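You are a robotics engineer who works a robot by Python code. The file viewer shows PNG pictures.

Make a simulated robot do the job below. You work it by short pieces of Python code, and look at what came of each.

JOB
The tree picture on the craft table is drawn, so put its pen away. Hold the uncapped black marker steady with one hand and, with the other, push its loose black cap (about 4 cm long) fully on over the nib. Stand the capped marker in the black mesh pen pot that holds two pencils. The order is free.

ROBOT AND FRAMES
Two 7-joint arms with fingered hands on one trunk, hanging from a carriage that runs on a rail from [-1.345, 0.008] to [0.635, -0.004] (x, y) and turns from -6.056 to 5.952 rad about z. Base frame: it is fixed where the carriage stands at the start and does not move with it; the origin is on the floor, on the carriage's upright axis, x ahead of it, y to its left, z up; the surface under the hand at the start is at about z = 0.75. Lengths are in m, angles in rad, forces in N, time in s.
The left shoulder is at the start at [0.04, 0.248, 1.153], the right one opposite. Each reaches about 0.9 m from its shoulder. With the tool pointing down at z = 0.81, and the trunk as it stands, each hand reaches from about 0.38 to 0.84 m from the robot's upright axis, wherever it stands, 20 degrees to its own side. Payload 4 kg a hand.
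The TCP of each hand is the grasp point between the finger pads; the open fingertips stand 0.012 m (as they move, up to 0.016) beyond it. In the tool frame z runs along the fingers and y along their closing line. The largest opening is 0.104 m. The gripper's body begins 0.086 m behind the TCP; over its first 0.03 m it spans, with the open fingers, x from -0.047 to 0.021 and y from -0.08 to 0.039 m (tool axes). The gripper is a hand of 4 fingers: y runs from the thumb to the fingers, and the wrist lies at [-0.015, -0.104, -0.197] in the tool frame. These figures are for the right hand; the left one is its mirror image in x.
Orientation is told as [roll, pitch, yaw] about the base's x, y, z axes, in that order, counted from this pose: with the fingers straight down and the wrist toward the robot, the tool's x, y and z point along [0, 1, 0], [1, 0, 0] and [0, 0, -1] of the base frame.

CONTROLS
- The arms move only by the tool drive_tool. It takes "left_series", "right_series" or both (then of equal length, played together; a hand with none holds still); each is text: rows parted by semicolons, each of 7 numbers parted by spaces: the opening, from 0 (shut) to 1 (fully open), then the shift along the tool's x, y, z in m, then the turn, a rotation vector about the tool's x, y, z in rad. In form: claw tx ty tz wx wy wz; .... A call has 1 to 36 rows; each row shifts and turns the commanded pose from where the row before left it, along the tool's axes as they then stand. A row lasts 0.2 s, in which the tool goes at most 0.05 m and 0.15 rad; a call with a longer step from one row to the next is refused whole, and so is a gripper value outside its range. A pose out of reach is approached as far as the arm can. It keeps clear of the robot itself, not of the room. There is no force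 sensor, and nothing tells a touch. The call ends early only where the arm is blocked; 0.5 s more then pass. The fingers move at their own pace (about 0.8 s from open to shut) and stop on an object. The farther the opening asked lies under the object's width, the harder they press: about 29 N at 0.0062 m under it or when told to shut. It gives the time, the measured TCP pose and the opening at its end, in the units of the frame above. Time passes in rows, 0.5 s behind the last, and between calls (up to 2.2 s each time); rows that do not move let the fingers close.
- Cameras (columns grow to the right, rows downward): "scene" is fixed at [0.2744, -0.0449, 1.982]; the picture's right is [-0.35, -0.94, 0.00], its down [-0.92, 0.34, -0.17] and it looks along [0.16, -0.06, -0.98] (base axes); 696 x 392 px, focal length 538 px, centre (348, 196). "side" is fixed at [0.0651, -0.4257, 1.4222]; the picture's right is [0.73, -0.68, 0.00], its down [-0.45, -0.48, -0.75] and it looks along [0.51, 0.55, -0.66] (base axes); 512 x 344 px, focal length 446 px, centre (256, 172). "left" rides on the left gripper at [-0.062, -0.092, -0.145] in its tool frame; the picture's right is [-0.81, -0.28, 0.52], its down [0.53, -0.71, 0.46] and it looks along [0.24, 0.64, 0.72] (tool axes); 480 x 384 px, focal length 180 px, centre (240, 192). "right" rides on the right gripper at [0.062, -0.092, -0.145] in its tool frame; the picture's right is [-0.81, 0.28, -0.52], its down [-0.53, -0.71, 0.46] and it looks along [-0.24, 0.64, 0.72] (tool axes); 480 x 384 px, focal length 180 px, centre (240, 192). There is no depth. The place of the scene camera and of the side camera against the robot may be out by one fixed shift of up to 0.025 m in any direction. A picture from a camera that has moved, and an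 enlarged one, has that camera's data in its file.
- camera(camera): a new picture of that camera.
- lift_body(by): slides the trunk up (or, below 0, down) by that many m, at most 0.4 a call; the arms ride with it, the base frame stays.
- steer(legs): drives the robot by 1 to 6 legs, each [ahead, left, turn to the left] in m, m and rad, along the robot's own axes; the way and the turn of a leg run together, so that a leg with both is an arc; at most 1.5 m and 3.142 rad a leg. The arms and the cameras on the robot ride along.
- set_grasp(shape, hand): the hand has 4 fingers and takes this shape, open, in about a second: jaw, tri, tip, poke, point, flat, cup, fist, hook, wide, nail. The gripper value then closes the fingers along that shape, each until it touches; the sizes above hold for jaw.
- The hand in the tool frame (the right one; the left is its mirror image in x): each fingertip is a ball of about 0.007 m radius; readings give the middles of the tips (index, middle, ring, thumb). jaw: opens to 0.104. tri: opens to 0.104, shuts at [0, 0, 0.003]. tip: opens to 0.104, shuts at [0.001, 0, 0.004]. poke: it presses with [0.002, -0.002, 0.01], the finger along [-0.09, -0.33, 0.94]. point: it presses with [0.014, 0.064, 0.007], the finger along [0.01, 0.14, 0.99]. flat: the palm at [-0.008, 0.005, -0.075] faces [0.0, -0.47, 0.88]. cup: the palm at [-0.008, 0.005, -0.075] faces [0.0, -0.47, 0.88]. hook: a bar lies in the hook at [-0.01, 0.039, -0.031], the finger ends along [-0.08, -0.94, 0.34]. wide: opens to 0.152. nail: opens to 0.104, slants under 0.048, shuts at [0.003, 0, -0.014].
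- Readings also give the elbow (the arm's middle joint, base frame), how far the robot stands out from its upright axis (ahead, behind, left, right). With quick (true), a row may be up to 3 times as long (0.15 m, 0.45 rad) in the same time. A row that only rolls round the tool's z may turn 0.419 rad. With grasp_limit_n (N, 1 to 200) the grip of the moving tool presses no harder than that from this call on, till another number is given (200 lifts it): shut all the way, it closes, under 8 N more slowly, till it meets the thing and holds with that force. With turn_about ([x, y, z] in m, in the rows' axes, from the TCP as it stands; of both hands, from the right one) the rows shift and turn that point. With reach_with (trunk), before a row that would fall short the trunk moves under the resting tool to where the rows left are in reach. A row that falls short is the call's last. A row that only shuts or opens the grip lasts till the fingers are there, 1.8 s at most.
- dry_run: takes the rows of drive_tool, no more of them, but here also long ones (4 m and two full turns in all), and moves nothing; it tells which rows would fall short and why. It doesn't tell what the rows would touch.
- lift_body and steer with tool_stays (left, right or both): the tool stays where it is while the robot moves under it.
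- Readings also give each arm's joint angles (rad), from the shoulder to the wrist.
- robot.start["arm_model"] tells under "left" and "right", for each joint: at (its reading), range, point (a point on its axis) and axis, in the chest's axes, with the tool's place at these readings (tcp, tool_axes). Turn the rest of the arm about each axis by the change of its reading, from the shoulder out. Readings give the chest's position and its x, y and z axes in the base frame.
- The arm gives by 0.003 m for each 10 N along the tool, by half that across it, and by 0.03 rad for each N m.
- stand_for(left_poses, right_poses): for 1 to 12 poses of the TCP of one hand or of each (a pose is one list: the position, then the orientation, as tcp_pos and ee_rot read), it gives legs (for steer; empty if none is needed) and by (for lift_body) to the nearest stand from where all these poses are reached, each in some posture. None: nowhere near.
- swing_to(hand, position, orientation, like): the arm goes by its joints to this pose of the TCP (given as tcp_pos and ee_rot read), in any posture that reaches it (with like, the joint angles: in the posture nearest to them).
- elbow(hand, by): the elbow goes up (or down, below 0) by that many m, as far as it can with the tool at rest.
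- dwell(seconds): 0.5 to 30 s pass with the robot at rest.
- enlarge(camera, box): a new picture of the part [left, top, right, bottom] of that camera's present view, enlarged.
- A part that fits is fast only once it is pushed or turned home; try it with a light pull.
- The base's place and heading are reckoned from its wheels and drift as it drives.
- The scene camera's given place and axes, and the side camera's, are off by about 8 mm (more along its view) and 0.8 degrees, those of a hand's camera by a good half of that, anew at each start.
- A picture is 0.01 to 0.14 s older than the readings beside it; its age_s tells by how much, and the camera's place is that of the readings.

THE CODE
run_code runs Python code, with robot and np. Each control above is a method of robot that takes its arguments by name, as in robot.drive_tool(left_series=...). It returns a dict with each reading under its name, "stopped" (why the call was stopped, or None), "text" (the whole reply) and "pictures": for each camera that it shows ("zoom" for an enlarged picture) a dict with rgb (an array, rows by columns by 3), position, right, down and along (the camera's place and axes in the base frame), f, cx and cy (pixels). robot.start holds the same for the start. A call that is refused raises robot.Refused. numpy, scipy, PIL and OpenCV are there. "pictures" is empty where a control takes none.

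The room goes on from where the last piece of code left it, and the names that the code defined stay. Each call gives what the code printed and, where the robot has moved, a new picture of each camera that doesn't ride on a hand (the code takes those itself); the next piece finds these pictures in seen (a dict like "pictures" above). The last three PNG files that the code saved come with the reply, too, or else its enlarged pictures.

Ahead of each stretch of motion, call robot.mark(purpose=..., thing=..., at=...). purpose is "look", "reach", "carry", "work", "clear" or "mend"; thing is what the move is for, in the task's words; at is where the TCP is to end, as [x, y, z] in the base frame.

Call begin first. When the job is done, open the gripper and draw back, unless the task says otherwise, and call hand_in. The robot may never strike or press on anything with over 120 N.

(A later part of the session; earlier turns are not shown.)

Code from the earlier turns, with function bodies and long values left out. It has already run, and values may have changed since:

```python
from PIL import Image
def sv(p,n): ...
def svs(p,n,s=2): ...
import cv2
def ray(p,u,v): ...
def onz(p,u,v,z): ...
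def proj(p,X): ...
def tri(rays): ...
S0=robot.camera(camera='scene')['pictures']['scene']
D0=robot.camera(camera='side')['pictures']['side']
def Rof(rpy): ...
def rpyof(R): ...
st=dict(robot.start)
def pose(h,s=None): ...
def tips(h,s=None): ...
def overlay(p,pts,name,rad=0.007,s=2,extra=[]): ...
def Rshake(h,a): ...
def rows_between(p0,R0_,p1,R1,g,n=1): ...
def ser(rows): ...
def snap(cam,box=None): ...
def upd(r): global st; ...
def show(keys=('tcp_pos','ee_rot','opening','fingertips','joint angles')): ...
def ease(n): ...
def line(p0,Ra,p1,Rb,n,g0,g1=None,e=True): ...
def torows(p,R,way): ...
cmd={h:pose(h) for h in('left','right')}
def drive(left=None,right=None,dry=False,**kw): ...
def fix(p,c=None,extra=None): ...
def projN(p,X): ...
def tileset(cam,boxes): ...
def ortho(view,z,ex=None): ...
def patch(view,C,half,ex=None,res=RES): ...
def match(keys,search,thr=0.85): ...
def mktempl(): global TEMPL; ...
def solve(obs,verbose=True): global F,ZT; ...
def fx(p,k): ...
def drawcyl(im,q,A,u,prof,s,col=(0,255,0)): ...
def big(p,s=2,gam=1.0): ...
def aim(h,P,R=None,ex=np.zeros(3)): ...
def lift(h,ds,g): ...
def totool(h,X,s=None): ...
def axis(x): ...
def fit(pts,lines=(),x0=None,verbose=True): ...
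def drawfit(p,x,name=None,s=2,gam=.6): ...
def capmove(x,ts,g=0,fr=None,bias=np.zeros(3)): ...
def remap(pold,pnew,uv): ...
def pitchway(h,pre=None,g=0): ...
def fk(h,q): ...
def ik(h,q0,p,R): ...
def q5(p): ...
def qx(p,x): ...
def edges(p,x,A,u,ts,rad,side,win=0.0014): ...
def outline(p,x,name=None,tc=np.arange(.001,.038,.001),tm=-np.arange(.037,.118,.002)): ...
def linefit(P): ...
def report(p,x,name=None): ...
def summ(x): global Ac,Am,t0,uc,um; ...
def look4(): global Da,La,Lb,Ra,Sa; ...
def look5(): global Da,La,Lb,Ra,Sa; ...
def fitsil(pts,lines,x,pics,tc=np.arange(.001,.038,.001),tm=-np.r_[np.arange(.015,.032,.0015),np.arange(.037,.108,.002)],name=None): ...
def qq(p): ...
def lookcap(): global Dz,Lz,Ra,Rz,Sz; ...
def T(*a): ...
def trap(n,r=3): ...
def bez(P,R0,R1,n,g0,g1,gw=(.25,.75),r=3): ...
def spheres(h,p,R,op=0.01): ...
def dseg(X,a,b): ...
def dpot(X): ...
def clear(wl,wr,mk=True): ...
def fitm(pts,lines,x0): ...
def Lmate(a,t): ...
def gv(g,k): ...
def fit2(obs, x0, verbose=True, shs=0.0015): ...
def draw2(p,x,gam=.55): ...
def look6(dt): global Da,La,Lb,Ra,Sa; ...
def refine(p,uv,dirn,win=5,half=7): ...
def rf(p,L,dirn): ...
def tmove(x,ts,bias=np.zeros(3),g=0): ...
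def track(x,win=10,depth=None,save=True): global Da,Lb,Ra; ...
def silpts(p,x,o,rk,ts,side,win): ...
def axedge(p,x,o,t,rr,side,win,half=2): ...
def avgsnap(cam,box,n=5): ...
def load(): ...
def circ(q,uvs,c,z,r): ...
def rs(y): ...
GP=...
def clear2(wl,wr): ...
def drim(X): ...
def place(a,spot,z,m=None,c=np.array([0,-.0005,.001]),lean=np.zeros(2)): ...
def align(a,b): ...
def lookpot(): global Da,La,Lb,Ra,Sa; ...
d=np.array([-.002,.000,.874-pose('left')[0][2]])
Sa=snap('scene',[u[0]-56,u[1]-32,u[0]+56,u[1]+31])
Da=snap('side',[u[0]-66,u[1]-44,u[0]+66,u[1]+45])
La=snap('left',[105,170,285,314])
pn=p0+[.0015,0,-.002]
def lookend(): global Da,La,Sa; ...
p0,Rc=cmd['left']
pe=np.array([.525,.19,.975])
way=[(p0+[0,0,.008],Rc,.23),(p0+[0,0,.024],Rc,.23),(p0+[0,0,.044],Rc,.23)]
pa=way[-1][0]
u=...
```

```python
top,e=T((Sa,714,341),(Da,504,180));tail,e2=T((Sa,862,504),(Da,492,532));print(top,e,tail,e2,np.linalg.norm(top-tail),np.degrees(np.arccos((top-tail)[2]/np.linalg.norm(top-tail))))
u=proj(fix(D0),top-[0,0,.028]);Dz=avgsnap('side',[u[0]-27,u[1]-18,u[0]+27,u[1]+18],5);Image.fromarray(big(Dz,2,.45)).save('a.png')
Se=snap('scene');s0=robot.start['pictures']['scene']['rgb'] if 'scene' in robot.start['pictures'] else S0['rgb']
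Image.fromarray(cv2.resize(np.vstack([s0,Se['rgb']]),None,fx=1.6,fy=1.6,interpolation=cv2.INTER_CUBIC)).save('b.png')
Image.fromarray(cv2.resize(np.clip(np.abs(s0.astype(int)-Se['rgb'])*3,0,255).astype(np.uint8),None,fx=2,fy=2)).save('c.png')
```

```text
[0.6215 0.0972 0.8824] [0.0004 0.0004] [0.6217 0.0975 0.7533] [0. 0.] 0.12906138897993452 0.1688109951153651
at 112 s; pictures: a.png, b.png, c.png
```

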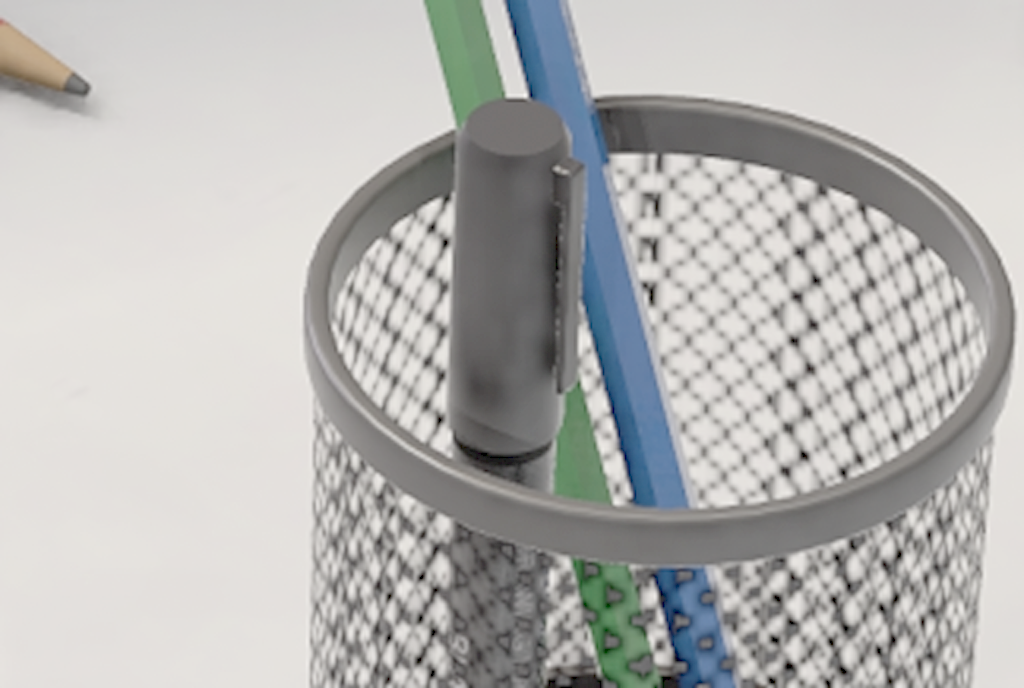

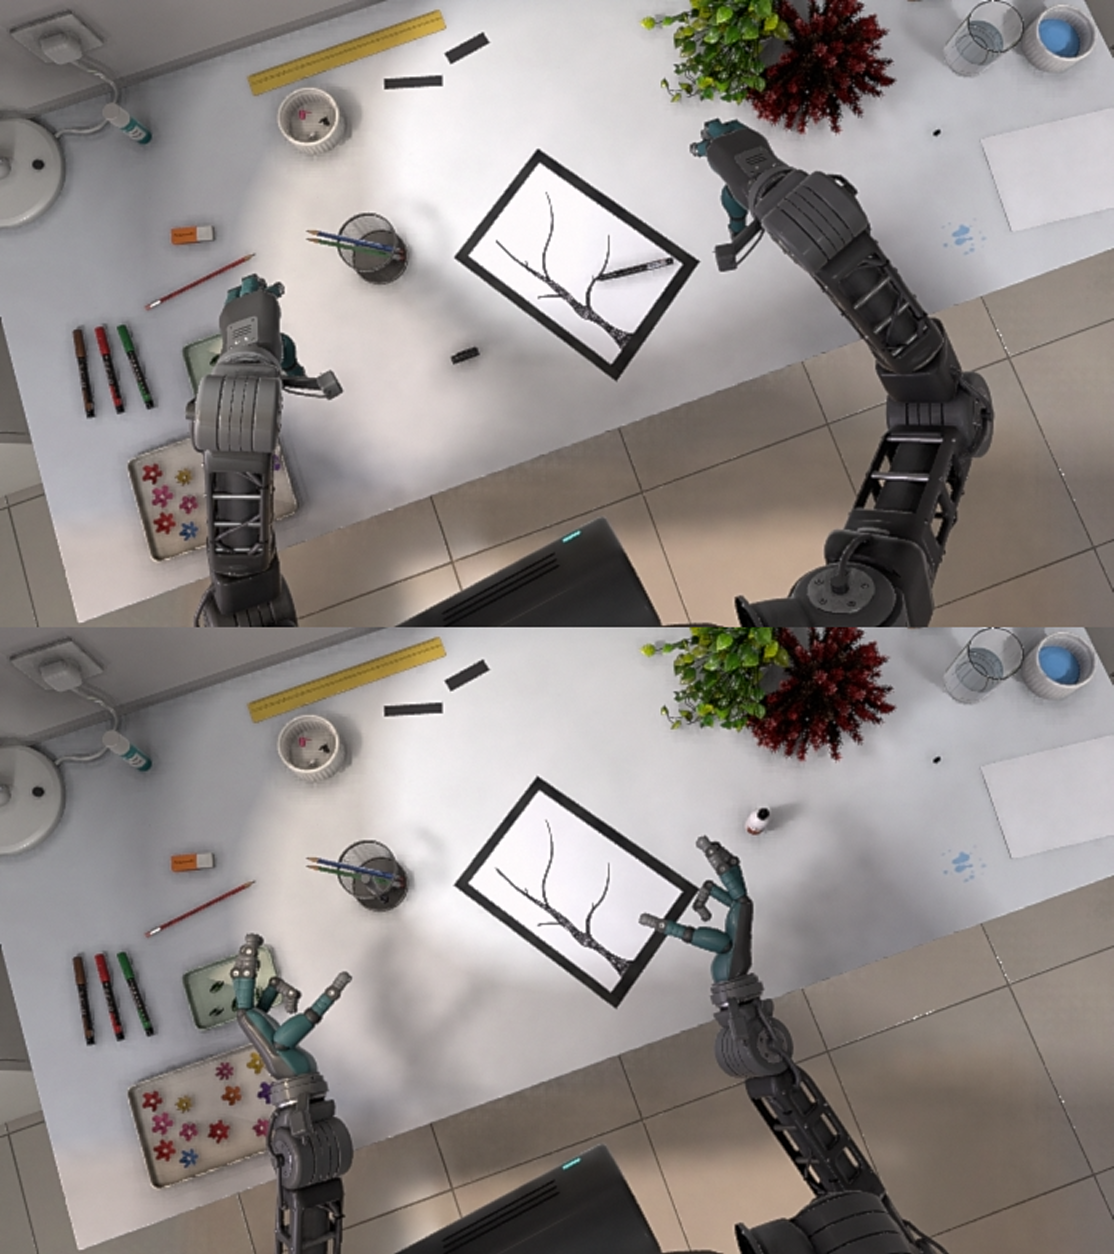

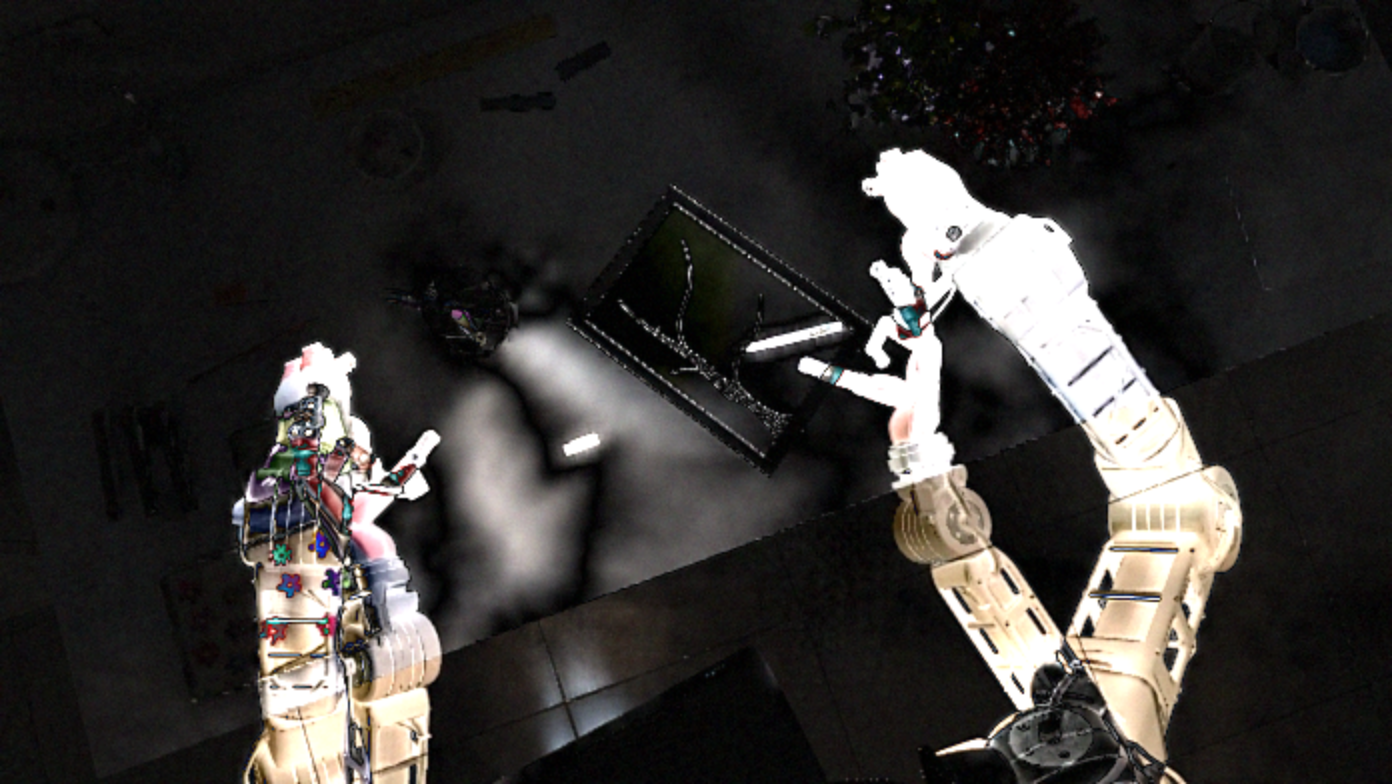

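Request:
hand_in()

```text
Handed in.
```

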